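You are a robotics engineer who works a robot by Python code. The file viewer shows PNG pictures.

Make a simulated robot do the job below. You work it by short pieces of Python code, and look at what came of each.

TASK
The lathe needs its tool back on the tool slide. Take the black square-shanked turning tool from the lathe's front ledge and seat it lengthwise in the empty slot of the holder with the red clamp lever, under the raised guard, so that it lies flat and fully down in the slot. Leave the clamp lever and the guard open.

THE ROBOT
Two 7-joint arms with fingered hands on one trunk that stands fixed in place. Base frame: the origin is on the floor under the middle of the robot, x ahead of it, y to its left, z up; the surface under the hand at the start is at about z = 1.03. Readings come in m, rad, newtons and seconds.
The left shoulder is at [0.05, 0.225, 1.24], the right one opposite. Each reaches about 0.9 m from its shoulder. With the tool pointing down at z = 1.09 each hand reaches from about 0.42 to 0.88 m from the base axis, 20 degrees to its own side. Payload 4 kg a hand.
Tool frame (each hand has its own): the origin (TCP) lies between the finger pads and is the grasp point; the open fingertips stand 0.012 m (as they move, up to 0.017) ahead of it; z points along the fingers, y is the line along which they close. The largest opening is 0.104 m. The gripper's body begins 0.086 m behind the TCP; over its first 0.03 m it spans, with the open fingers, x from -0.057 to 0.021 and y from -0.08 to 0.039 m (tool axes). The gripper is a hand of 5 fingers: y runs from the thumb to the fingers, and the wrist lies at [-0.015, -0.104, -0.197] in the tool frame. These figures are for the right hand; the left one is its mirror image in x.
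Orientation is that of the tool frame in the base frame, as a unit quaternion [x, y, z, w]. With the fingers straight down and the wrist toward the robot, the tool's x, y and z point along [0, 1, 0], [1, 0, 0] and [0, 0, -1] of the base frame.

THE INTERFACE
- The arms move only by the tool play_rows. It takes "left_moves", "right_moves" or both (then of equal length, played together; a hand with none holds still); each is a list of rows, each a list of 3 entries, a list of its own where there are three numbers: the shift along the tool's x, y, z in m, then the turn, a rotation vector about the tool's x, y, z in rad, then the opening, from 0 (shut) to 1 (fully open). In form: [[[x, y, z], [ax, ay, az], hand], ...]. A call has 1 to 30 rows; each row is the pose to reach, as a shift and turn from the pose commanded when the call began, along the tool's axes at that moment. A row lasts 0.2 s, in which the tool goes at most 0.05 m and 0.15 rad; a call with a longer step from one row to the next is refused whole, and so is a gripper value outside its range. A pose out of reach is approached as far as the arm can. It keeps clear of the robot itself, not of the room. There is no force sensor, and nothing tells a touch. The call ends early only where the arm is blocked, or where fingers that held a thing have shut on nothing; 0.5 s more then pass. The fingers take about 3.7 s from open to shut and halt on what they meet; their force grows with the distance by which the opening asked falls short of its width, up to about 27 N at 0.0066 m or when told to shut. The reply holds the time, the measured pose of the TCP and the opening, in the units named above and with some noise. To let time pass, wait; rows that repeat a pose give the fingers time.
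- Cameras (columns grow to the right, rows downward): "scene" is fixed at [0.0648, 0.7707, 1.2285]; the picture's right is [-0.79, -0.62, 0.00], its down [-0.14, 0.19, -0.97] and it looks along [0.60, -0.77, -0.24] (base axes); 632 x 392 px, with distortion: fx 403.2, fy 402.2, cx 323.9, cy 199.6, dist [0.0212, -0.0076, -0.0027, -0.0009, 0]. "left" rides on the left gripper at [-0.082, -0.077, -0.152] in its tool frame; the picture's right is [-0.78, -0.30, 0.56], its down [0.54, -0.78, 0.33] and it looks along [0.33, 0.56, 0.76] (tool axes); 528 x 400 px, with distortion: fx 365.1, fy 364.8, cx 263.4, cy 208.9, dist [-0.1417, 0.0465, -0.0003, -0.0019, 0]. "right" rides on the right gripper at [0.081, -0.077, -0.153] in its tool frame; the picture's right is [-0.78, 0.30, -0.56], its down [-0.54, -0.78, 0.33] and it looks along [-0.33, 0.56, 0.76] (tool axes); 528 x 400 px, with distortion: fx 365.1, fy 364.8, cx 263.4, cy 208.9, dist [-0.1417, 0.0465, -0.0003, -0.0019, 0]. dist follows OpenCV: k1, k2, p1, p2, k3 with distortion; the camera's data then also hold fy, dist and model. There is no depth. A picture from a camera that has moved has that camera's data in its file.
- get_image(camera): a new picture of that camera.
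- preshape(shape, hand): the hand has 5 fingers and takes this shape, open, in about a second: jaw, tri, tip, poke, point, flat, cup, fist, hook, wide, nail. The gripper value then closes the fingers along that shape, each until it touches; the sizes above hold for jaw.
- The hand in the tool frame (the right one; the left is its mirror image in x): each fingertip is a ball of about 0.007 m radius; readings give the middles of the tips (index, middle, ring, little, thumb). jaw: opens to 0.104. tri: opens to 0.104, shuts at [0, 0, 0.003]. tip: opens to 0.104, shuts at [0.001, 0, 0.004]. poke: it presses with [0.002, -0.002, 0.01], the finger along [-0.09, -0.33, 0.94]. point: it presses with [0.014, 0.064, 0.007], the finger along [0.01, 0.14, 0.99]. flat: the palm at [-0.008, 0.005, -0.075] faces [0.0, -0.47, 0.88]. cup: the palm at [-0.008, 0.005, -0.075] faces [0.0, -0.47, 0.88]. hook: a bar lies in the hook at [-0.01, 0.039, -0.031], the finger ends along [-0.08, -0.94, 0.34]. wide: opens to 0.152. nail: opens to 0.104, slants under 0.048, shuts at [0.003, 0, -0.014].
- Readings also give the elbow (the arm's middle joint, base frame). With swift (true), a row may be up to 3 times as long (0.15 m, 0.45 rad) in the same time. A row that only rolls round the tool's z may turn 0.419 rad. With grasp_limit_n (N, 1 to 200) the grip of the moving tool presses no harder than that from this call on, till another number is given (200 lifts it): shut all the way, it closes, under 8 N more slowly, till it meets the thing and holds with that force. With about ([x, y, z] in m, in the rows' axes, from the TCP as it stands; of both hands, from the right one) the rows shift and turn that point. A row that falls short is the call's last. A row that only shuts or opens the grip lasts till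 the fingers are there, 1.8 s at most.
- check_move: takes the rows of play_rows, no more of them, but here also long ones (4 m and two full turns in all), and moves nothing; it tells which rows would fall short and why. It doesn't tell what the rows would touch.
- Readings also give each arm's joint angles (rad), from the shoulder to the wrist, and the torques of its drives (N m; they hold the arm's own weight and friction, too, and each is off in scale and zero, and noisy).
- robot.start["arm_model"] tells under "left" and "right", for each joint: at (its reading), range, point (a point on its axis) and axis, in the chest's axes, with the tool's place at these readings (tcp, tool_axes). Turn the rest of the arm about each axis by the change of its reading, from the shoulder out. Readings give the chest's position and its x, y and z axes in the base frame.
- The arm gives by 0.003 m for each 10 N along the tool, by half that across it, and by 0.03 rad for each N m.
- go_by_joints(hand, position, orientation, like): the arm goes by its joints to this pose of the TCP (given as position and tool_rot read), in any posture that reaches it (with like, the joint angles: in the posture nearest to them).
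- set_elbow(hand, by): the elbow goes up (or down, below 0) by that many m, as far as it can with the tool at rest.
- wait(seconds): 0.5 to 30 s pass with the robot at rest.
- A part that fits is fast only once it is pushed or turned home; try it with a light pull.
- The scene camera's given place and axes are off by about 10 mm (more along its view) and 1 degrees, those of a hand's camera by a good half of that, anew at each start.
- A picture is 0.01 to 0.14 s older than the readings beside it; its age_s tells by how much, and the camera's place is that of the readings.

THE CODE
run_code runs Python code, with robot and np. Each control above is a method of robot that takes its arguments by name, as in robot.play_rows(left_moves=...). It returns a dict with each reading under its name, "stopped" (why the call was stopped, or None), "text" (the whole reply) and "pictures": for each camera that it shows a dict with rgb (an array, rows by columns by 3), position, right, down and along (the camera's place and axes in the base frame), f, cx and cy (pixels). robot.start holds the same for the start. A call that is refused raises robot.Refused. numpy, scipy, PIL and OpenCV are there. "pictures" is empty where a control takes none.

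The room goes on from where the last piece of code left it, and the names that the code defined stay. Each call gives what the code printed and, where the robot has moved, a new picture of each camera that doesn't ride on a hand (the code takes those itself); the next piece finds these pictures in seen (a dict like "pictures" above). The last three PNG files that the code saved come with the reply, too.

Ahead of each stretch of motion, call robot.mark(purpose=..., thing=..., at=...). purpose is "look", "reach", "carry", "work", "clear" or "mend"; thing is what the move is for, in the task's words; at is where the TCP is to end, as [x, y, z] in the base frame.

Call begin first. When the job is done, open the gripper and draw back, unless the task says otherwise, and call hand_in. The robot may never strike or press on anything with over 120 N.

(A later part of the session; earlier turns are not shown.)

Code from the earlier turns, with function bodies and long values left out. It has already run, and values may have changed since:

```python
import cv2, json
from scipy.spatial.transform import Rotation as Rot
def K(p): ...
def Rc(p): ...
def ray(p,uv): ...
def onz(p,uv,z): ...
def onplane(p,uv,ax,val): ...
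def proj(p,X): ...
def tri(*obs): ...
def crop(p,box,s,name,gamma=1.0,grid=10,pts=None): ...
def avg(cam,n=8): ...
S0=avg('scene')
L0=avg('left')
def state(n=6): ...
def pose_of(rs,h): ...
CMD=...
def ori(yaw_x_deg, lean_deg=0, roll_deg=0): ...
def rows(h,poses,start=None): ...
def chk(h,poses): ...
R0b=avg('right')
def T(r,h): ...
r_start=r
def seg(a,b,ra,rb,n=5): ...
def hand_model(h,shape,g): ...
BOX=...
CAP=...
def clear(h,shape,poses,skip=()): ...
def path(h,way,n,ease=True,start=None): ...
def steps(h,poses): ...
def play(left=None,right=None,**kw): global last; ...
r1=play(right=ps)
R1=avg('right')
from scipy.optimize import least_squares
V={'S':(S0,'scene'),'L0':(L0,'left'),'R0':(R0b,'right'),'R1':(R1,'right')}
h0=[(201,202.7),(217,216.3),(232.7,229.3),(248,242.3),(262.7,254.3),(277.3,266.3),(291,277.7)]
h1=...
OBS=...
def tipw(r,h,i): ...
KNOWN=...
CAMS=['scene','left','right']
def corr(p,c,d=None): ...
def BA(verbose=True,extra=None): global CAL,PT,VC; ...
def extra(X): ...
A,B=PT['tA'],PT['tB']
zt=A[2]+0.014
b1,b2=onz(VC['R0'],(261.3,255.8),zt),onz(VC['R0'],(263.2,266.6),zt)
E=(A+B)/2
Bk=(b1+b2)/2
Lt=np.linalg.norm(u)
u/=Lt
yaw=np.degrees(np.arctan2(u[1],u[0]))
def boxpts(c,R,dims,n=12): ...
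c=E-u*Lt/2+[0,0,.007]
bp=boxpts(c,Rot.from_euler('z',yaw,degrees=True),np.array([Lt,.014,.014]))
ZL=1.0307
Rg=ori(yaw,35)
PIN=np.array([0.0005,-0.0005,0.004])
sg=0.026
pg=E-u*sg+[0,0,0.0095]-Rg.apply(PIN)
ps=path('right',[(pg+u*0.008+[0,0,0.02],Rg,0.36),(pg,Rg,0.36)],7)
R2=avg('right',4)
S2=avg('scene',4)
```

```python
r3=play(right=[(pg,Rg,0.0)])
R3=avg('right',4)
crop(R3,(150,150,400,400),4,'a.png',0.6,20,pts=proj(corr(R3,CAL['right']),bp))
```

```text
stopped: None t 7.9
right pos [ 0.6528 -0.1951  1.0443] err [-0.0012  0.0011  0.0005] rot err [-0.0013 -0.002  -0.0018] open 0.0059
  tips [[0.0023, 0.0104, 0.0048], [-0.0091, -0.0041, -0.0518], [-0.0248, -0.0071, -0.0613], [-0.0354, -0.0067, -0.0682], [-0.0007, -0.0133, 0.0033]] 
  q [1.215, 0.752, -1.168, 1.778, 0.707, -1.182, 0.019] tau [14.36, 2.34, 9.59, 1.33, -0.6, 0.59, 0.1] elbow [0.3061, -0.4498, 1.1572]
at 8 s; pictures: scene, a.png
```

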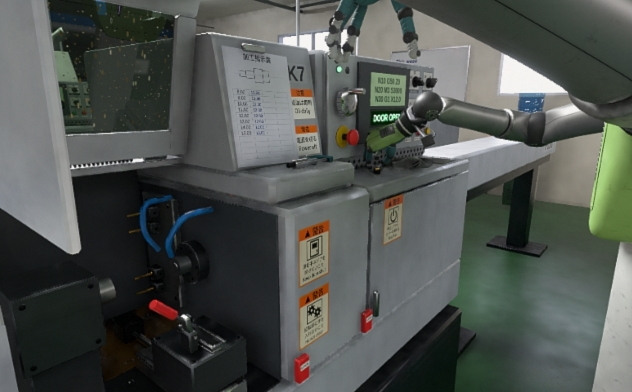

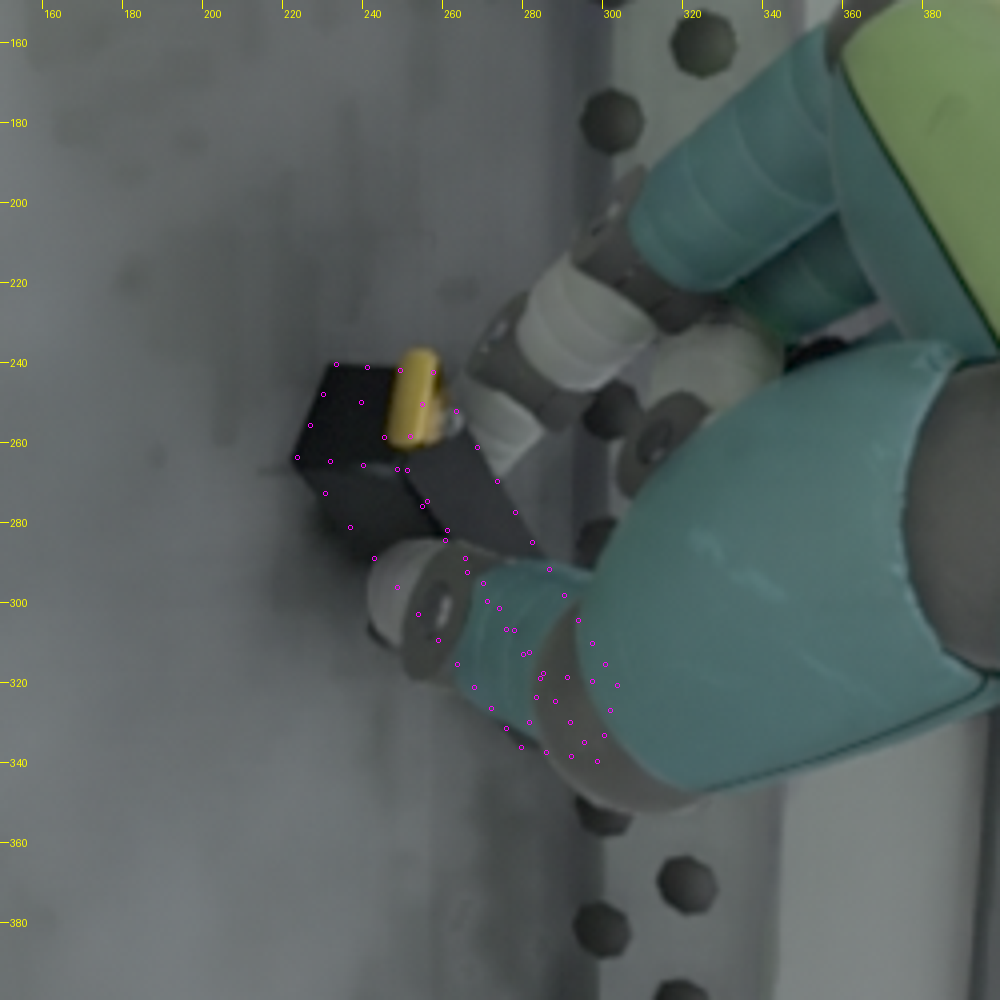

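```python
Rm=ori(80,35); pm=np.array([0.598,-0.113,pg[2]])
ps=path('right',[(pg+u*0.008+[0,0,0.008],Rg,0),([0.625,-0.158,pg[2]+0.014],ori(114,35),0),(pm+[0,0,0.008],Rm,0)],13)
print(clear('right','tip',ps),steps('right',ps), clear('right','tip',[(pm,Rm,0.36)]))
pl=np.array([0.588,-0.17,1.046])
Lh=[(CMD['left'][0],CMD['left'][1],1)]*3+[([0.52,-0.05,1.15],ori(85,-10),1),(pl,ori(80,-10),1),([0.5,-0.1,1.13],ori(75,-10),1),([0.43,0.2,1.12],ori(30,-10),1),([0.5,0.387,1.0],ori(0,-10),1),([0.638,0.387,0.86],ori(0,-10),1),([0.638,0.387,0.80],ori(0,-10),1)]
Rh=[(pm,Rm,0),([0.5,-0.2,1.15],ori(85,25),0)]+[([0.44,-0.48,1.17],ori(90,5),0)]*8
print(robot.check_move(left_moves=rows('left',Lh),right_moves=rows('right',Rh))['text'])
```

```text
{'estop': (0.0088, 'mid', 5), 'headstock': (0.0103, 'index', 12), 'panel': (0.0129, 'ring', 0), 'upper': (0.0258, 'thumb', 12), 'vent': (0.0359, 'ring', 0), 'microm': (0.0445, 'palm', 12), 'wheel': (0.0447, 'palm', 5), 'cover': (0.0573, 'index', 12)} (np.float64(0.011909258655886712), 0.12046970147318842) {'headstock': (0.0023, 'index', 0), 'estop': (0.018, 'palm', 0), 'upper': (0.0206, 'thumb', 0), 'panel': (0.0417, 'index', 0), 'microm': (0.0432, 'palm', 0), 'cover': (0.0573, 'index', 0)}
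every row is in reach
left fingertips at the last pose, as now bent (base frame): [[0.632, 0.331, 0.797], [0.649, 0.33, 0.798], [0.665, 0.329, 0.805], [0.676, 0.332, 0.827], [0.637, 0.448, 0.799]]
right fingertips at the last pose, as now bent (base frame): [[0.45, -0.479, 1.166], [0.436, -0.484, 1.225], [0.433, -0.499, 1.234], [0.433, -0.509, 1.241], [0.426, -0.48, 1.168]]
at 8 s; pictures: scene
```

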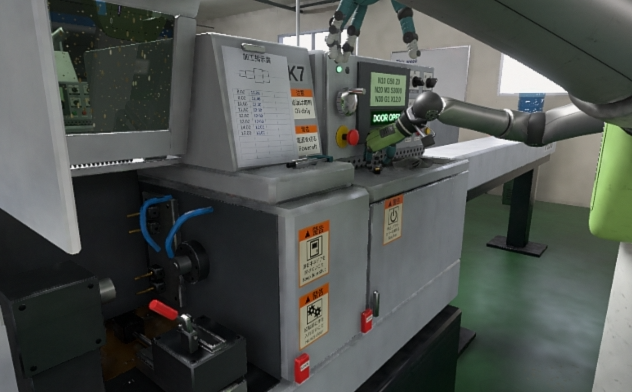

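```python
ps=path('right',[(pg+[-0.007,0.003,0.007],Rg,0),([0.613,-0.163,pg[2]+0.013],ori(116,35),0),(pm+[0,0,0.008],Rm,0)],14)
print(clear('right','tip',ps),steps('right',ps))
robot.mark(purpose='carry',thing='black turning tool',at=pm.tolist())
r4=play(right=ps)
R4=avg('right',4);S4=avg('scene',4)
p3,Q3=T(r3,'right'); bp_h=Q3.inv().apply(bp-p3)
p4,Q4=T(r4,'right')
crop(R4,(150,150,400,400),4,'a.png',0.6,20,pts=proj(corr(R4,CAL['right']),p4+Q4.apply(bp_h)))
crop(S4,(330,100,470,200),8,'b.png',0.7)
```

```text
{'headstock': (0.0094, 'index', 0), 'panel': (0.0144, 'ring', 0), 'estop': (0.0176, 'ring', 13), 'upper': (0.0258, 'thumb', 13), 'vent': (0.0374, 'ring', 0), 'microm': (0.0445, 'palm', 13), 'wheel': (0.0535, 'palm', 8), 'cover': (0.0573, 'index', 13), 'rag': (0.0576, 'thumb', 0)} (np.float64(0.010945904699305106), 0.10911207324563385)
stopped: None t 11.2
right pos [ 0.5971 -0.1131  1.0535] err [-0.0009 -0.0001  0.0017] rot err [-0.0016  0.0007  0.0022] open 0.0059
  tips [[0.0023, 0.0104, 0.0048], [-0.0096, -0.0023, -0.0581], [-0.0246, -0.0044, -0.0653], [-0.037, -0.0051, -0.07], [-0.0007, -0.0133, 0.0033]] 
  q [1.428, 0.274, -1.429, 1.539, 0.606, -2.009, 0.977] tau [16.31, 0.8, 9.27, 1.04, -1.36, -0.43, 0.02] elbow [0.3887, -0.2995, 1.1926]
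at 11 s; pictures: scene, a.png, b.png
```

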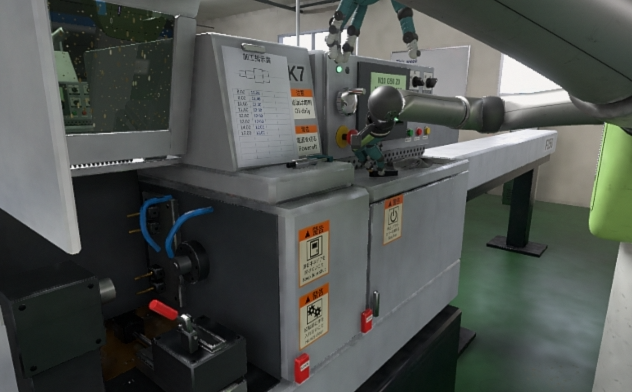

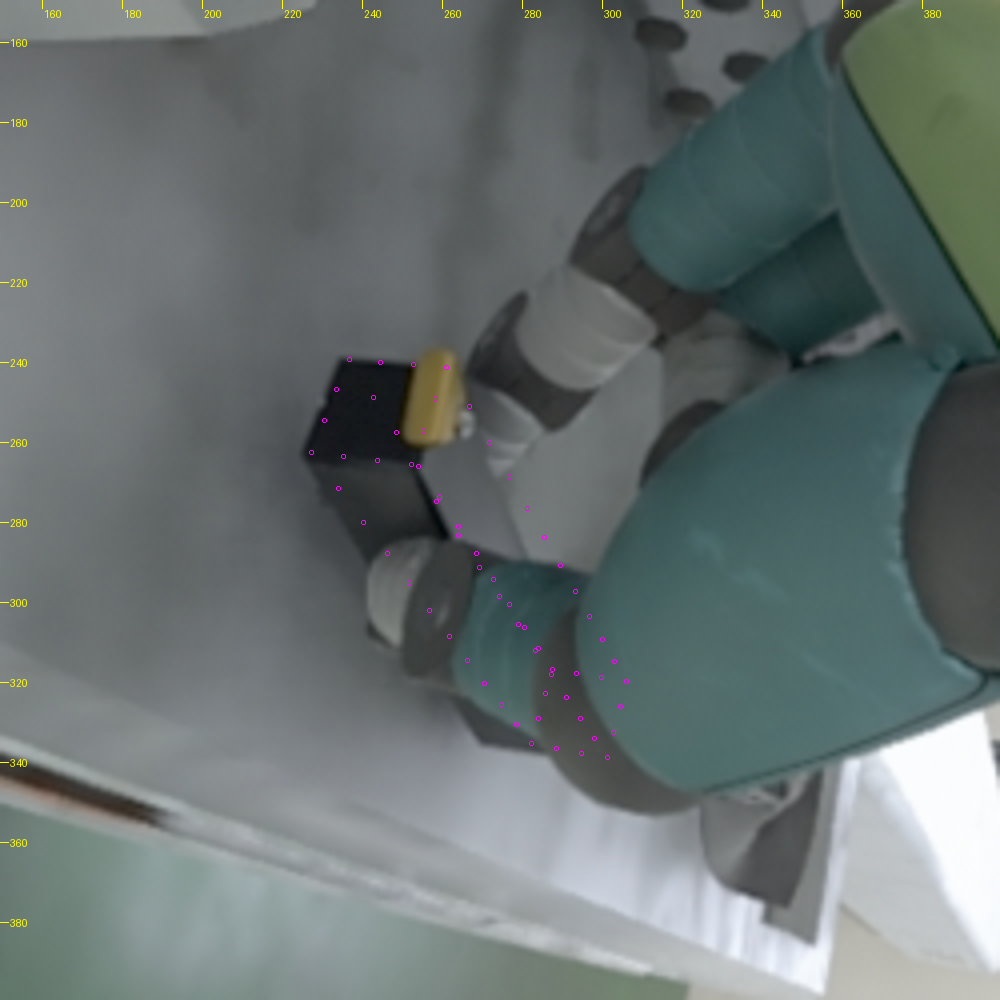

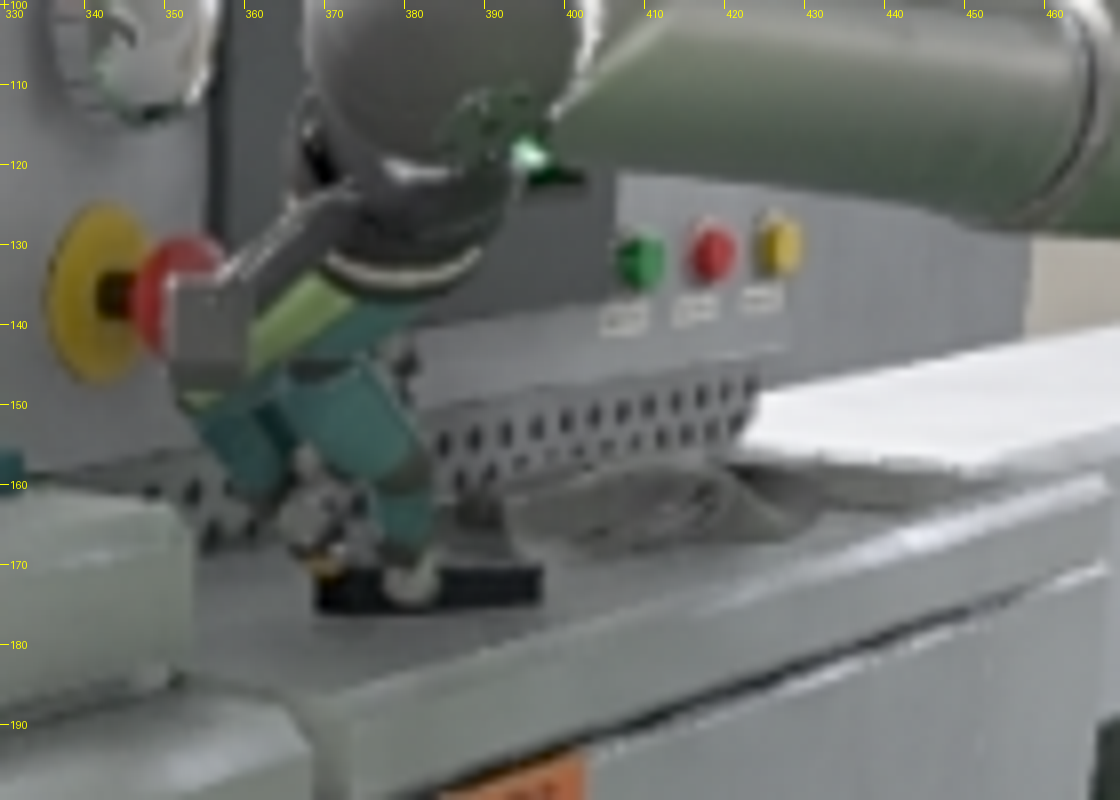

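```python
ps=[(pm+[0,0,0.004],Rm,0),(pm+[0,0,0.001],Rm,0),(pm+[0,0,-0.001],Rm,0)]
r5=play(right=ps)
robot.mark(purpose='clear',thing='black turning tool',at=[0.44,-0.48,1.17])
r5=play(right=[(pm+[0,0,-0.001],Rm,0.36)])
R5=avg('right',4);S5=avg('scene',4)
crop(R5,(150,150,400,400),4,'a.png',0.6,20)
crop(S5,(330,100,470,200),8,'b.png',0.7)
```

```text
stopped: None t 12.3
right pos [ 0.5988 -0.1135  1.044 ] err [ 0.0008 -0.0005  0.0012] rot err [-0.0021  0.0003  0.0007] open 0.0059
  tips [[0.0023, 0.0104, 0.0048], [-0.0096, -0.0023, -0.0581], [-0.0253, -0.0053, -0.0659], [-0.037, -0.0051, -0.07], [-0.0007, -0.0133, 0.0033]] 
  q [1.477, 0.279, -1.517, 1.534, 0.679, -1.963, 1.037] tau [15.37, -0.18, 8.69, 0.28, -0.87, -0.15, 0.16] elbow [0.3938, -0.3012, 1.2097]
stopped: None t 14.0
right pos [ 0.5979 -0.1113  1.0435] err [-0.0001  0.0017  0.0007] rot err [-0.0021  0.0003  0.0007] open 0.0383
  tips [[0.0003, 0.0256, 0.0036], [-0.0087, -0.0036, -0.0489], [-0.0249, -0.0066, -0.0568], [-0.0378, -0.0091, -0.0626], [-0.0007, -0.0279, 0.0023]] 
  q [1.473, 0.279, -1.517, 1.534, 0.677, -1.962, 1.037] tau [16.35, 0.55, 9.09, 0.82, -0.95, -0.29, 0.14] elbow [0.3909, -0.3018, 1.2081]
at 14 s; pictures: scene, a.png, b.png
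```

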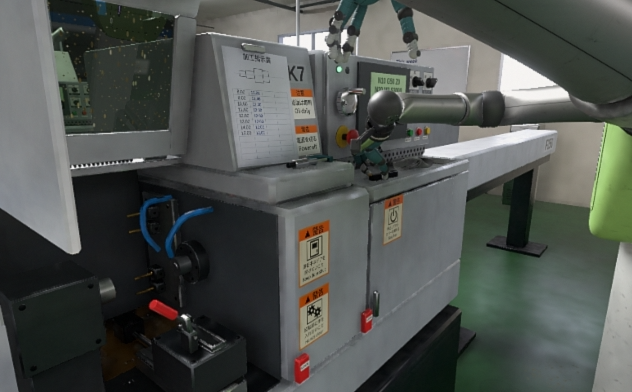

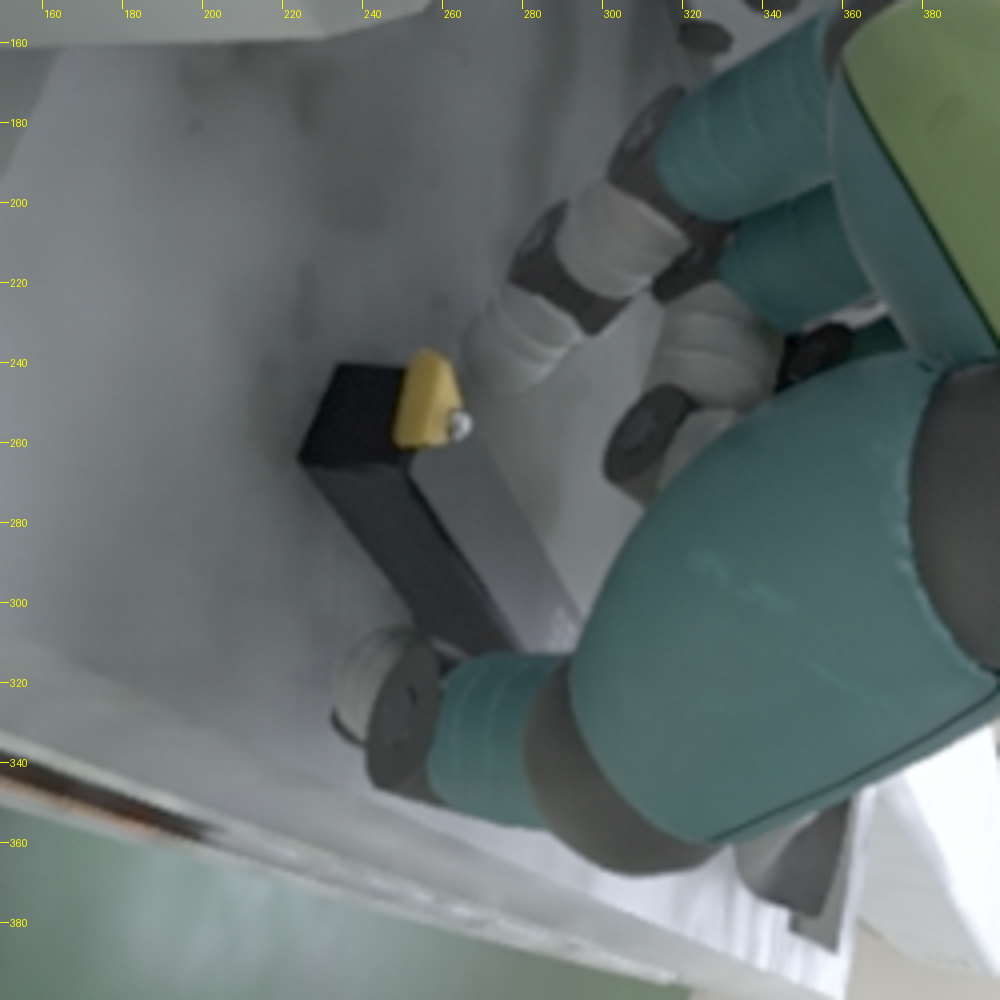

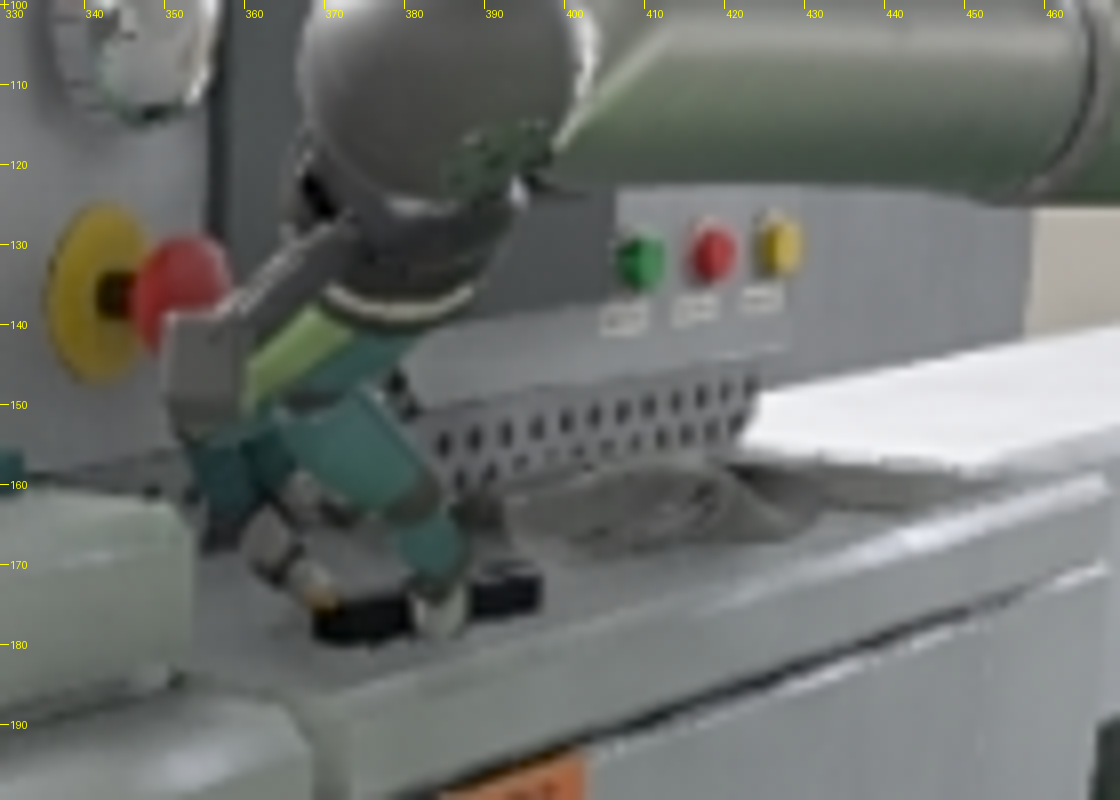

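```python
c5=corr(R5,CAL['right'])
A5,B5=onz(c5,(234,240),ZL),onz(c5,(223.7,264.3),ZL); F5=onz(c5,(252.5,302.5),ZL)
print(A5,B5,F5,np.degrees(np.arctan2(*(B5-F5)[1::-1])))
robot.mark(purpose='reach',thing='black turning tool',at=[0.588,-0.17,1.045])
r6=robot.preshape(shape='tri',hand='left'); print(r6['left_fingertips'],r6['left_opening'])
AM=robot.start['arm_model']
def fk(h,q):
    m=AM[h]; R=Rot.identity(); t=np.zeros(3); pts=[]
    for i in range(7):
        p=np.array(m['point'][i]); pts.append(R.apply(p)+t)
        Ri=Rot.from_rotvec(np.array(m['axis'][i])*(q[i]-m['at'][i]))
        t=t+R.apply(p-Ri.apply(p)); R=R*Ri
    o=np.array([0,0,1.24])
    return R.apply(m['tcp'])+t+o,R*Rot.from_matrix(np.array(m['tool_axes']).T),np.array(pts)+o
for e in (0.035,0.2,0.4,0.6,0.8):
    q=np.array(AM['left']['at']);q[3]=e;_,_,pp=fk('left',q);print(e,np.linalg.norm(pp[5]-pp[1]))
pr=path('right',[(pm+[-0.005,0.003,0.03],Rm,0.36),([0.53,-0.2,1.13],ori(90,25),0.36),([0.44,-0.48,1.17],ori(95,5),0.36)],18)
pr=pr+[pr[-1]]*6
plf=path('left',[([0.51,-0.04,1.19],ori(86,-7),0.5),([0.578,-0.175,1.10],ori(80,-11),0.36)],20)
plf=[(CMD['left'][0],CMD['left'][1],1)]*4+plf
print(clear('right','tip',pr),steps('right',pr));print(clear('left','tri',plf),steps('left',plf))
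def hh(a,b):
    SA=hand_model('left','tri',a[2]);SB=hand_model('right','tip',b[2])
    CA=a[0]+a[1].apply([s[1] for s in SA]);CB=b[0]+b[1].apply([s[1] for s in SB])
    return (np.linalg.norm(CA[:,None]-CB[None],axis=2)-np.array([s[2] for s in SA])[:,None]-np.array([s[2] for s in SB])[None]).min()
print(np.array([hh(a,b) for a,b in zip(plf,pr)]))
print(robot.check_move(left_moves=rows('left',plf),right_moves=rows('right',pr))['text'])
```

```text
[ 0.6081 -0.0929  1.0307] [ 0.5936 -0.0902  1.0307] [ 0.5861 -0.132   1.0307] 79.86036118249105
[[-0.0094, 0.0586, 0.0034], [0.0094, 0.0589, 0.004], [0.0244, -0.0081, -0.0534], [0.0367, -0.009, -0.0556], [0.0002, -0.0594, 0.0018]] 0.1019
0.035 0.6805155563263153
0.2 0.6805296212499858
0.4 0.6743473809411824
0.6 0.6614325330235371
0.8 0.6419145001681275
{'headstock': (0.016, 'index', 0), 'estop': (0.0179, 'mid', 1), 'upper': (0.0293, 'thumb', 0), 'panel': (0.0433, 'index', 0), 'wheel': (0.0443, 'palm', 2), 'microm': (0.0444, 'palm', 0), 'handle': (0.0503, 'palm', 3), 'cover': (0.0579, 'index', 0)} (np.float64(0.03440345926728662), 0.07423057251621187)
{'handle': (0.0425, 'palm', 20), 'estop': (0.0538, 'ring', 22), 'wheel': (0.0561, 'palm', 22), 'headstock': (0.0572, 'index', 23)} (np.float64(0.029930573736347266), 0.022902804292632997)
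[0.1698 0.1646 0.1585 0.1599 0.1641 0.179  0.1803 0.1676 0.1567 0.1496 0.1465 0.1448 0.1448 0.147  0.1502 0.1531 0.1549 0.1548 0.1415 0.1293 0.1207 0.1153
 0.1125 0.1115]
every row is in reach
left fingertips at the last pose, as now bent (base frame): [[0.632, -0.192, 1.095], [0.636, -0.175, 1.097], [0.571, -0.158, 1.156], [0.572, -0.147, 1.161], [0.518, -0.163, 1.098]]
right fingertips at the last pose, as now bent (base frame): [[0.466, -0.477, 1.167], [0.437, -0.484, 1.22], [0.435, -0.5, 1.229], [0.434, -0.511, 1.236], [0.413, -0.482, 1.168]]
at 15 s; pictures: scene
```

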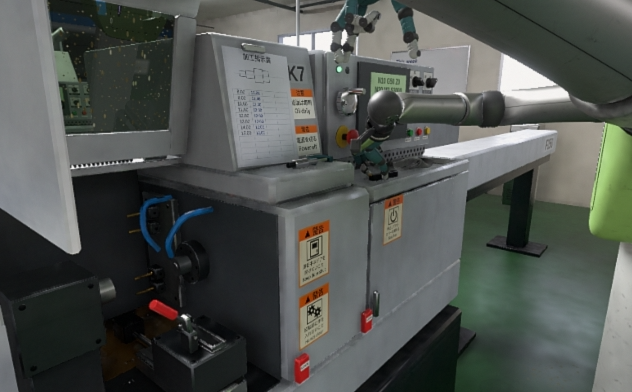

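```python
r7=play(left=plf,right=pr)
L7=avg('left');S7=avg('scene');R7=avg('right',2)
crop(L7,(0,0,528,400),2,'a.png',0.7,50)
crop(S7,(330,100,470,200),8,'b.png',0.7)
```

```text
stopped: None t 20.1
left pos [ 0.5769 -0.1731  1.1006] err [-0.0011  0.0019  0.0006] rot err [-0.0001  0.0009  0.0026] open 0.0371
  tips [[-0.008, 0.0258, 0.0043], [0.0078, 0.0261, 0.0043], [0.0256, -0.0065, -0.0547], [0.0364, -0.0081, -0.0621], [0.0005, -0.0273, 0.0034]] 
  q [1.759, -0.183, -1.642, 1.196, 1.114, -1.47, 1.178] tau [22.07, 2.52, 7.75, -1.96, -0.6, 0.25, 0.07] elbow [0.3848, 0.1411, 1.3029]
right pos [ 0.4403 -0.4773  1.1726] err [0.0003 0.0027 0.0026] rot err [-0.0035  0.0034 -0.0053] open 0.0382
  tips [[0.0003, 0.0256, 0.0036], [-0.0087, -0.0036, -0.0489], [-0.0251, -0.007, -0.0553], [-0.0378, -0.0091, -0.0626], [-0.0007, -0.0279, 0.0023]] 
  q [1.885, 1.639, -1.461, 1.977, 1.48, -1.365, 0.232] tau [5.41, -5.91, 8.5, -0.56, -0.18, 0.68, 0.14] elbow [0.0436, -0.5772, 1.2422]
at 20 s; pictures: scene, a.png, b.png
```

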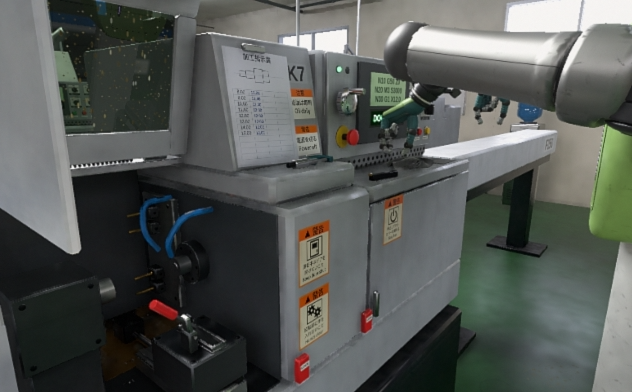

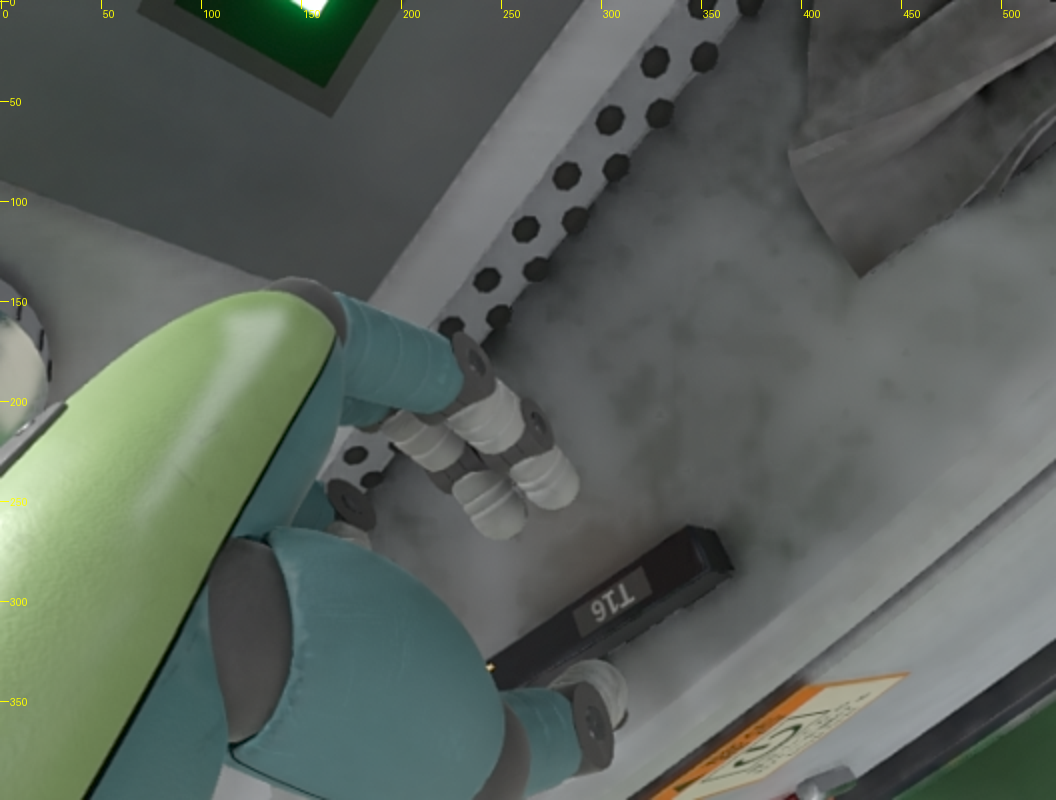

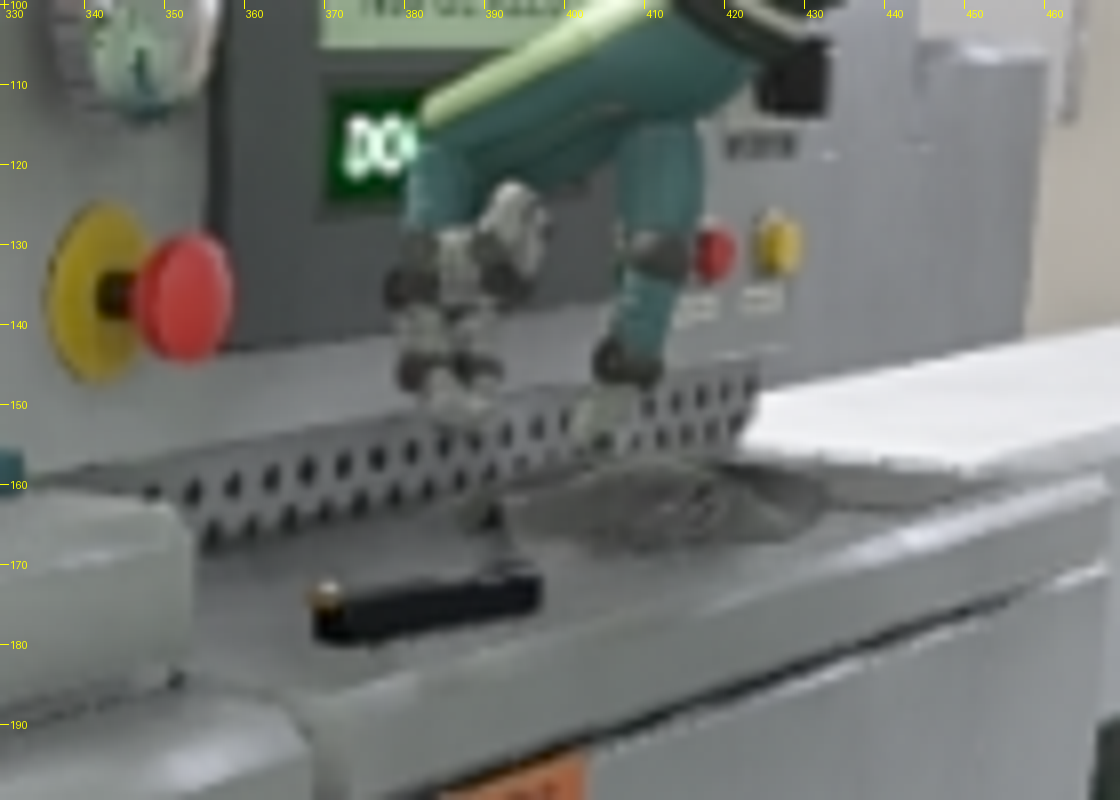

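```python
c7=corr(L7,CAL['left'])
dv=(PT['v3']-PT['v0'])/3
print(proj(c7,np.array([PT['v0']+dv*i for i in range(-1,6)])), proj(c7,PT['l3tr']))
def blob(p,uv,r=10):
    g=p['rgb'].mean(2); x,y=int(round(uv[0])),int(round(uv[1])); w=g[y-r:y+r+1,x-r:x+r+1]
    m=(w<w[r-1:r+2,r-1:r+2].mean()*0.6+0.4*np.percentile(w,70)).astype(np.uint8)
    n,lab,st,cen=cv2.connectedComponentsWithStats(m); k=lab[r,r]; return cen[k]+[x-r,y-r],st[k,2:]
for uv in [(249,158),(268,134),(287,110),(308,83),(329,56),(352,28)]: print(blob(L7,uv))
u2=np.array([np.cos(np.radians(79.9)),np.sin(np.radians(79.9)),0]);E2=(A5+B5)/2
bp2=boxpts(E2-u2*0.049+[0,0,.0068],Rot.from_euler('z',79.9,degrees=True),np.array([.098,.0135,.0135]))
crop(L7,(220,210,380,370),6,'a.png',0.5,pts=np.r_[proj(c7,bp2),proj(c7,np.array([tipw(r7,'left',i) for i in(0,1,4)]))])
crop(L7,(380,320,470,370),10,'b.png',0.8)
crop(R0b,(280,200,370,260),10,'c.png',0.5)
```

```text
[[218.2425 200.8426]
 [234.3673 180.6234]
 [251.5352 159.1858]
 [269.7602 136.5282]
 [289.0364 112.6737]
 [309.3354  87.6714]
 [330.608   61.5912]] [[398.8466 339.4236]]
(array([251.6824, 159.8667]), array([ 17,  21, 255], dtype=int32))
(array([270.8881, 135.9515]), array([ 18,  21, 268], dtype=int32))
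(array([289.5526, 111.3684]), array([ 17,  21, 266], dtype=int32))
(array([310.2863,  84.8588]), array([ 18,  19, 262], dtype=int32))
(array([331.71 ,  57.948]), array([ 17,  19, 269], dtype=int32))
(array([352.1364,  28.5455]), array([ 15,  16, 176], dtype=int32))
at 20 s; pictures: a.png, b.png, c.png
```

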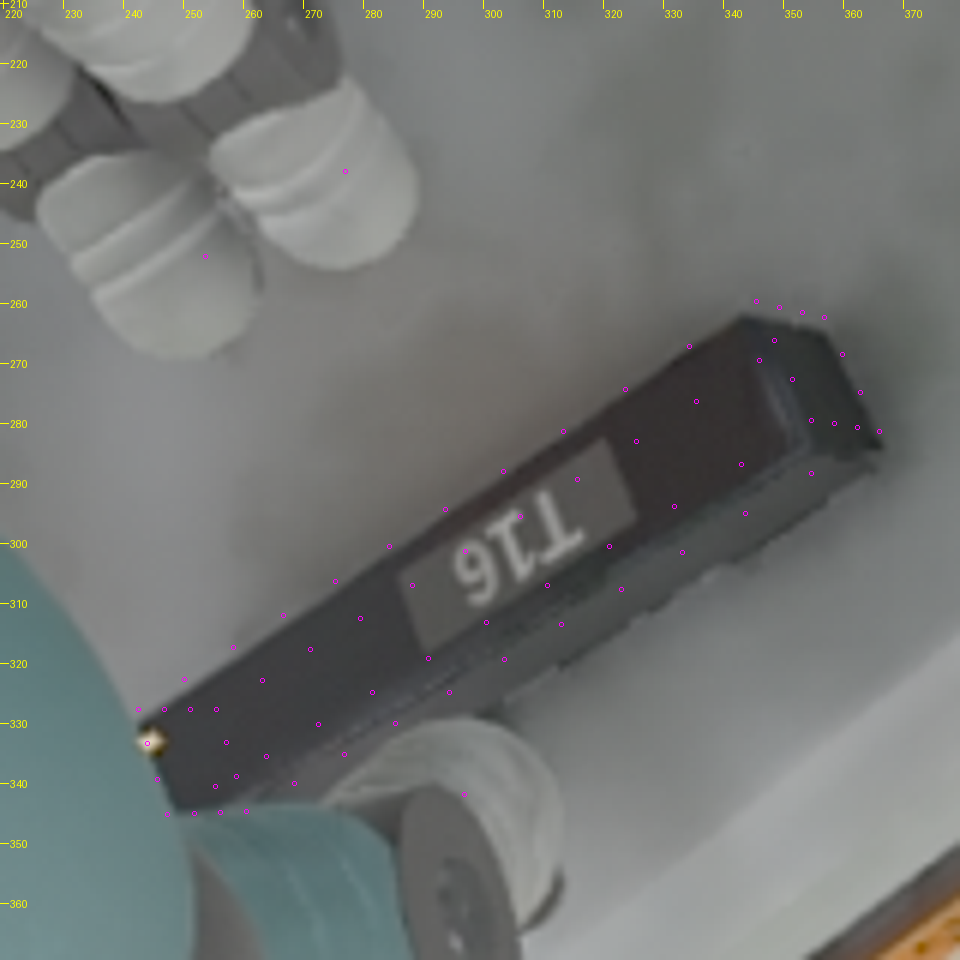

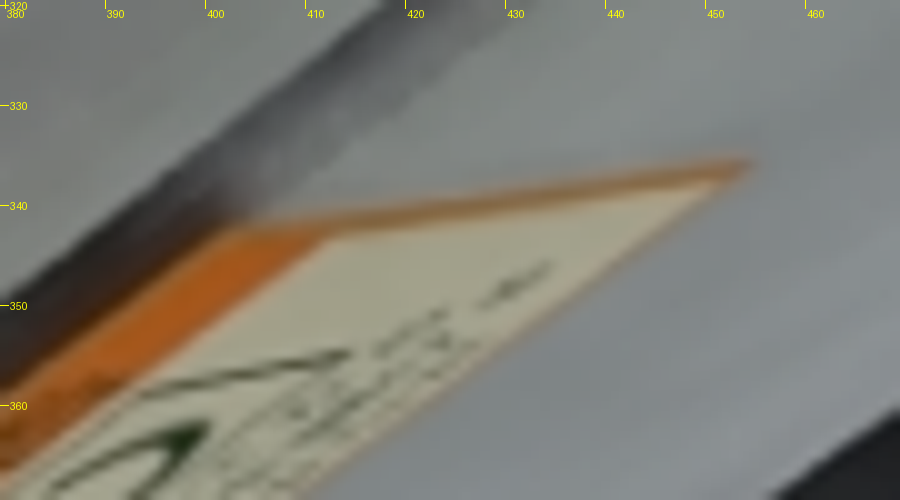

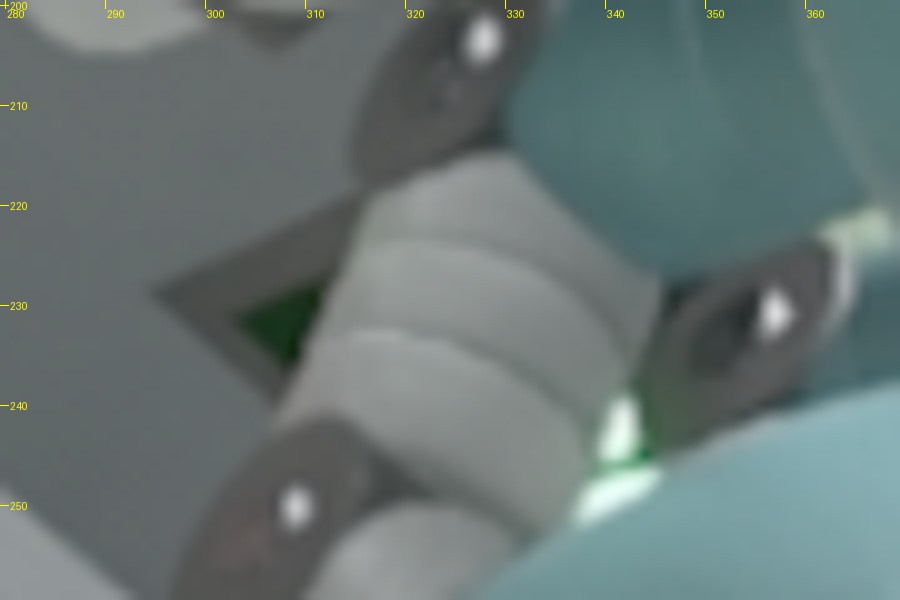

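```python
V['L7']=(L7,'left'); V['R2']=(R2,'right')
hl=[(248.8,157.8),(267.8,134.3),(287.3,109.8),(307.8,83.3),(329.3,56.3),(351.8,28.3)]
for i,uv in enumerate(hl):
    OBS.setdefault('v%d'%(i+1),{'R0':h0[i+1]})['L7']=uv
OBS['l3tr']['L7']=(401.5,341.8)
OBS['l3br']={'L7':(456,335),'R0':(95.8,346.7)}
OBS['do']={'L7':(165.3,58.5),'R0':(294,228.7)};OBS['di']={'L7':(162.3,43.5),'R0':(302.5,231.5),'S':(370.5,124.7)}
OBS['tA']['R2']=(233,238);OBS['tB']['R2']=(222.3,262);OBS['screw']['R2']=(262,253.7)
KNOWN+=[('L7',tipw(r7,'left',0),(276.5,241.5),2.),('L7',tipw(r7,'left',1),(250.5,256.5),2.),('S',tipw(r7,'left',4),(404,152.3),1.)]
BA(True,extra)
c7=VC['L7']
print([onz(c7,uv,ZL) for uv in [(357,264.7),(366.7,284.3)]],[onz(c7,uv,ZL+.0135) for uv in [(343.3,261.5),(242,329.7),(354,283)]])
for n,s,l in [('slot near left',(211.5,347),(311,260.5)),('slot near right',(225,340.5),(323.7,255.5)),('red tip',(152.5,303.3),(246.5,242.5)),('cam',(184,316),(283.5,237.5))]:
    print(n,*tri((VC['S'],s),(VC['L0'],l)))
zb=PT['hnl'][2]
print('post',[onz(VC['S'],uv,zb) for uv in [(190,352.5),(197.5,349),(181,346)]])
print('slot corners L', [onz(VC['L0'],uv,zb+.009) for uv in [(310.5,261),(324.2,256),(309.5,207.2),(297.8,212.3)]])
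```

```text
scene [-0.0028  0.0047 -0.0078 -0.0022 -0.0077 -0.0065] [0.0033 0.0041 0.0047 0.0037 0.0032 0.0036]
left [-0.0076 -0.0055  0.0162 -0.0059  0.0021 -0.0057] [0.0012 0.0011 0.0013 0.004  0.0039 0.0029]
right [-0.0006  0.0005 -0.009   0.0046 -0.0015 -0.0037] [0.001  0.0009 0.0015 0.003  0.0032 0.0034]
l3tl [ 0.548  -0.0731  0.9894] sd [0.0011 0.001  0.0014] {'R0': 0.5, 'R1': 0.2}
l3tr [ 0.5471 -0.1682  0.9895] sd [0.001  0.0007 0.0013] {'R0': 0.6, 'R1': 0.3, 'S': 0.1, 'L7': 0.1}
tA [ 0.6423 -0.1748  1.0303] sd [0.0014 0.0007 0.0012] {'R0': 0.2, 'R1': 0.4, 'R2': 0.2}
tB [ 0.6321 -0.1852  1.0299] sd [0.0012 0.0007 0.0011] {'R0': 0.2, 'R1': 0.3, 'S': 0.3, 'R2': 0.4}
screw [ 0.6417 -0.1812  1.0473] sd [0.0013 0.0007 0.0011] {'R0': 0.2, 'R1': 0.4, 'R2': 0.3}
T16 [ 0.6836 -0.2243  1.0459] sd [0.0016 0.0009 0.0013] {'R0': 0.8, 'R1': 0.5}
estop [ 0.6651 -0.1047  1.1356] sd [0.0011 0.0008 0.0009] {'R0': 0.2, 'R1': 0.1, 'S': 0.2}
lbr [ 0.7024 -0.0094  1.1008] sd [0.0012 0.0011 0.0011] {'R0': 0.2, 'R1': 0.2, 'S': 0.2}
pc [ 0.7046 -0.0451  1.0779] sd [0.0014 0.001  0.0011] {'R0': 0.2, 'R1': 0.1}
htip [ 0.636  -0.1025  1.2511] sd [0.0014 0.0008 0.0014] {'S': 0.1, 'R0': 0.0}
blamp [ 0.7036 -0.1233  1.3047] sd [0.0022 0.001  0.0013] {'S': 0.5, 'R0': 0.1}
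anvil [0.6487 0.019  1.0914] sd [0.0013 0.0011 0.0015] {'L0': 0.5, 'R0': 0.2, 'S': 0.5}
hnl [0.6249 0.4355 0.782 ] sd [0.0029 0.0027 0.0033] {'S': 0.4, 'L0': 0.3}
hnr [0.6237 0.3378 0.7819] sd [0.0027 0.0024 0.0033] {'S': 0.1, 'L0': 0.1}
hfl [0.7404 0.4353 0.7819] sd [0.0035 0.0027 0.0033] {'S': 0.2, 'L0': 0.2}
w1tl [0.5509 0.2401 0.9885] sd [0.0018 0.0016 0.002 ] {'S': 0.2, 'L0': 0.4}
w1tr [0.5501 0.1459 0.9884] sd [0.0017 0.0014 0.002 ] {'S': 0.2, 'L0': 0.3}
w1bl [0.5507 0.2395 0.8711] sd [0.0018 0.0019 0.0028] {'S': 0.5, 'L0': 0.3}
w2br [0.5504 0.1473 0.7282] sd [0.0018 0.0022 0.0034] {'S': 0.2, 'L0': 0.8}
v0 [ 0.7188 -0.1469  1.0412] sd [0.0015 0.0008 0.0011] {'R0': 0.1, 'R1': 0.1}
v1 [ 0.7185 -0.1718  1.0414] sd [0.0014 0.0008 0.0011] {'R0': 0.2, 'R1': 0.1, 'L7': 0.1}
v2 [ 0.7184 -0.197   1.0411] sd [0.0014 0.0007 0.0011] {'R0': 0.0, 'R1': 0.1, 'L7': 0.1}
v3 [ 0.7178 -0.222   1.0412] sd [0.0013 0.0007 0.0011] {'R0': 0.2, 'R1': 0.2, 'L7': 0.1}
v4 [ 0.718  -0.2473  1.0412] sd [0.0018 0.0008 0.0017] {'R0': 0.3, 'L7': 0.2}
v5 [ 0.7175 -0.2723  1.0416] sd [0.002  0.0008 0.0019] {'R0': 0.2, 'L7': 0.1}
v6 [ 0.7174 -0.2974  1.0414] sd [0.0022 0.001  0.002 ] {'R0': 0.3, 'L7': 0.2}
l3br [ 0.5471 -0.1677  0.8648] sd [0.0013 0.001  0.0036] {'L7': 0.0, 'R0': 0.1}
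do [ 0.6903 -0.2163  1.1543] sd [0.0013 0.0007 0.001 ] {'L7': 0.0, 'R0': 0.1}
di [ 0.6895 -0.2227  1.1602] sd [0.0012 0.0007 0.0009] {'L7': 0.1, 'R0': 0.2, 'S': 0.3}
[('R1', array([-0.5, -1.6])), ('R0', array([ 0.3, -0.4])), ('S', array([ 0.2, -0. ])), ('S', array([ 0.3, -0.1])), ('S', array([-0.6,  0.2])), ('S', array([ 1.1, -0.2])), ('S', array([ 0.1, -0.6])), ('L7', array([-1.6, -1.4])), ('L7', array([ 0.3, -1.8])), ('S', array([-0.2,  0.1]))]
[array([ 0.5903, -0.1891,  1.0307]), array([ 0.5768, -0.1869,  1.0307])] [array([ 0.5915, -0.1882,  1.0442]), array([ 0.6071, -0.0951,  1.0442]), array([ 0.5771, -0.1861,  1.0442])]
slot near left [0.6191 0.3999 0.7928] [0.0007296239629158103, 0.0007296239629156263]
slot near right [0.6183 0.371  0.7918] [0.0004601596099273207, 0.00046015960992739285]
red tip [0.6633 0.4771 0.8971] [0.00029887746881860467, 0.0002988774688183671]
cam [0.6648 0.4212 0.8478] [0.0008341454881181285, 0.0008341454881177058]
post [array([0.6503, 0.4248, 0.782 ]), array([0.6488, 0.4102, 0.782 ]), array([0.6806, 0.4236, 0.782 ])]
slot corners L [array([0.6186, 0.4015, 0.791 ]), array([0.6168, 0.3703, 0.791 ]), array([0.7327, 0.3702, 0.791 ]), array([0.7343, 0.3994, 0.791 ])]
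at 20 s; pictures: none, as the robot has not moved
```

```python
ZL=1.0303
Bk2=np.array([0.5838,-0.1877,ZL]); RgL=ori(80,-11); PINL=np.array([0,-0.001,0.004])
pgl=Bk2+u2*0.0165+[0,0,0.0095]-RgL.apply(PINL)
cmdl=pgl-np.array([-0.0008,0.0012,0.0005])
ps=path('left',[(cmdl+[0,0,0.025],RgL,0.33),(cmdl,RgL,0.33)],7)
print(pgl,clear('left','tri',ps),steps('left',ps))
robot.mark(purpose='reach',thing='black turning tool',at=pgl.tolist())
r8=play(left=ps)
L8=avg('left',4);S8=avg('scene',4)
bp2=boxpts(Bk2+u2*0.049+[0,0,.0068],Rot.from_euler('z',80,degrees=True),np.array([.098,.0135,.0135]))
print([tipw(r8,'left',i) for i in (0,1,4)])
crop(L8,(170,170,370,370),5,'a.png',0.6,20,pts=proj(corr(L8,CAL['left']),bp2))
crop(S8,(330,100,470,200),8,'b.png',0.7)
```

```text
[ 0.5875 -0.1724  1.0437] {'headstock': (0.0005, 'index', 6), 'estop': (0.0411, 'palm', 5), 'panel': (0.0551, 'mid', 3), 'wheel': (0.0566, 'palm', 1)} (np.float64(0.01033678979387086), 3.3422138886441676e-16)
stopped: None t 21.9
left pos [ 0.588  -0.1716  1.0446] err [-0.0003  0.002   0.0014] rot err [-0.0017 -0.003   0.0006] open 0.0337
  tips [[-0.0074, 0.0233, 0.0044], [0.0091, 0.0248, 0.0036], [0.0256, -0.0065, -0.0547], [0.0364, -0.0081, -0.0621], [-0.0009, -0.0259, 0.0035]] 
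  q [1.616, -0.185, -1.63, 1.173, 0.967, -1.447, 1.178] tau [20.93, 0.28, 7.53, -0.75, -0.46, 0.24, 0.0] elbow [0.3905, 0.1394, 1.2524]
[array([ 0.6099, -0.182 ,  1.039 ]), array([ 0.6141, -0.1664,  1.0429]), array([ 0.5625, -0.1673,  1.0409])]
at 22 s; pictures: scene, a.png, b.png
```

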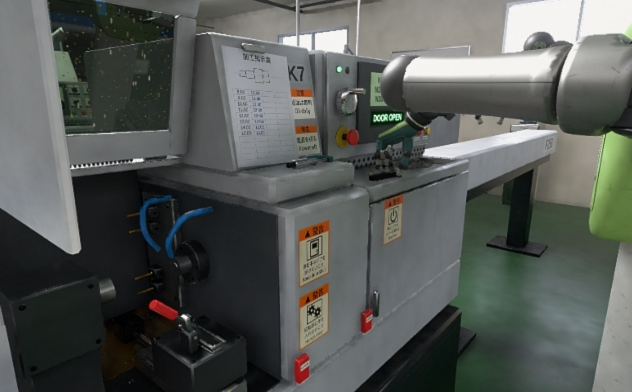

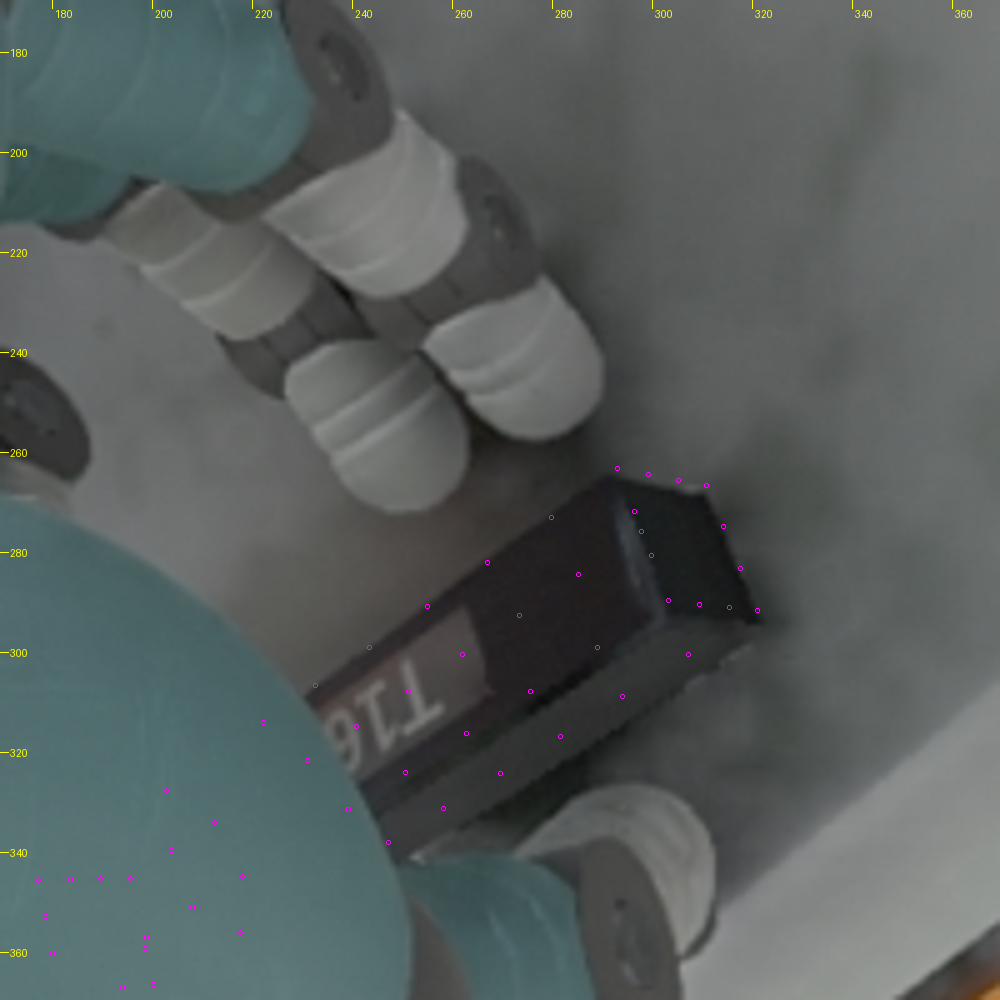

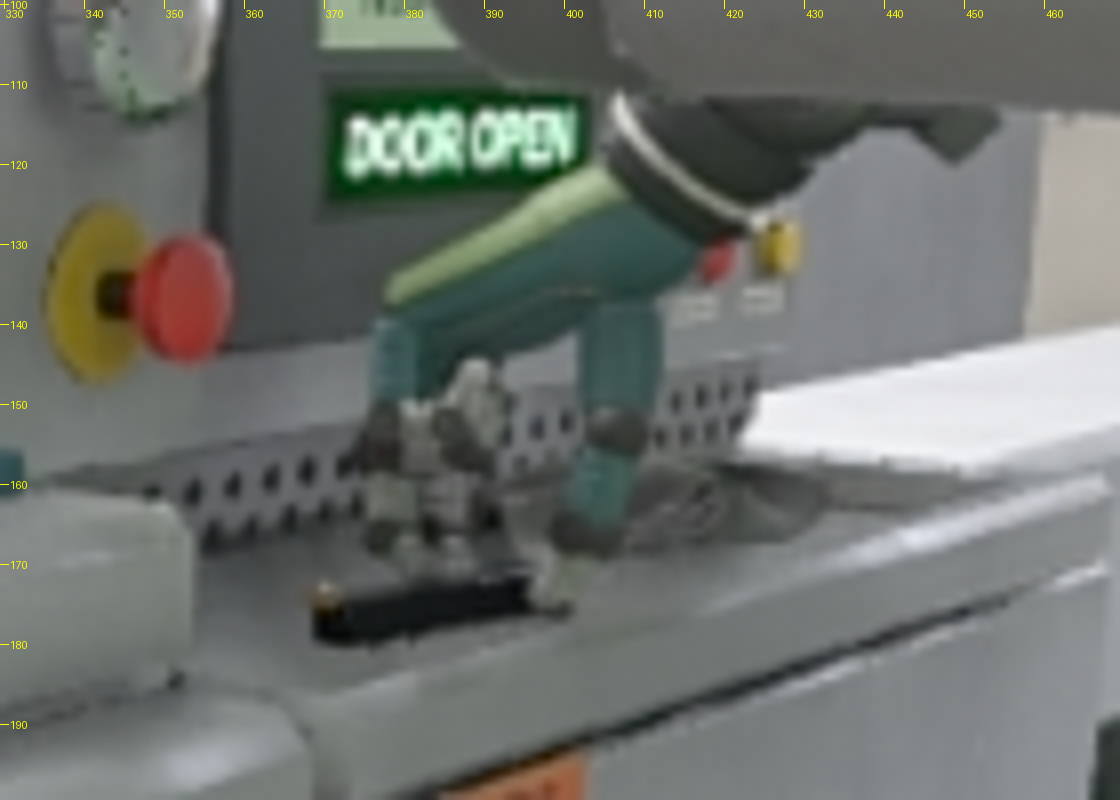

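```python
cmdl2=cmdl+[-0.0003,0,-0.0014]
r9=play(left=[(cmdl2,RgL,0.28),(cmdl2,RgL,0.0)])
L9=avg('left',6);S9=avg('scene',6)
print([tipw(r9,'left',i) for i in (0,1,4)])
crop(L9,(170,170,370,370),5,'a.png',0.6,20,pts=proj(corr(L9,CAL['left']),bp2))
crop(S9,(330,100,470,200),8,'b.png',0.7,pts=proj(VC['S'],bp2))
```

```text
stopped: None t 23.2
left pos [ 0.5867 -0.1734  1.0429] err [-0.0013  0.0002  0.0011] rot err [-0.0019 -0.0058  0.0003] open 0.0183
  tips [[-0.0066, 0.0139, 0.0028], [0.0082, 0.0157, 0.002], [0.0252, -0.0076, -0.0629], [0.0362, -0.0072, -0.0681], [-0.0009, -0.0096, 0.0011]] 
  q [1.613, -0.183, -1.632, 1.178, 0.962, -1.447, 1.183] tau [19.38, -0.4, 6.74, -1.0, -0.07, -0.15, -0.05] elbow [0.3914, 0.1397, 1.2501]
[array([ 0.5994, -0.1817,  1.039 ]), array([ 0.6036, -0.1678,  1.0426]), array([ 0.5771, -0.1724,  1.0416])]
at 23 s; pictures: scene, a.png, b.png
```

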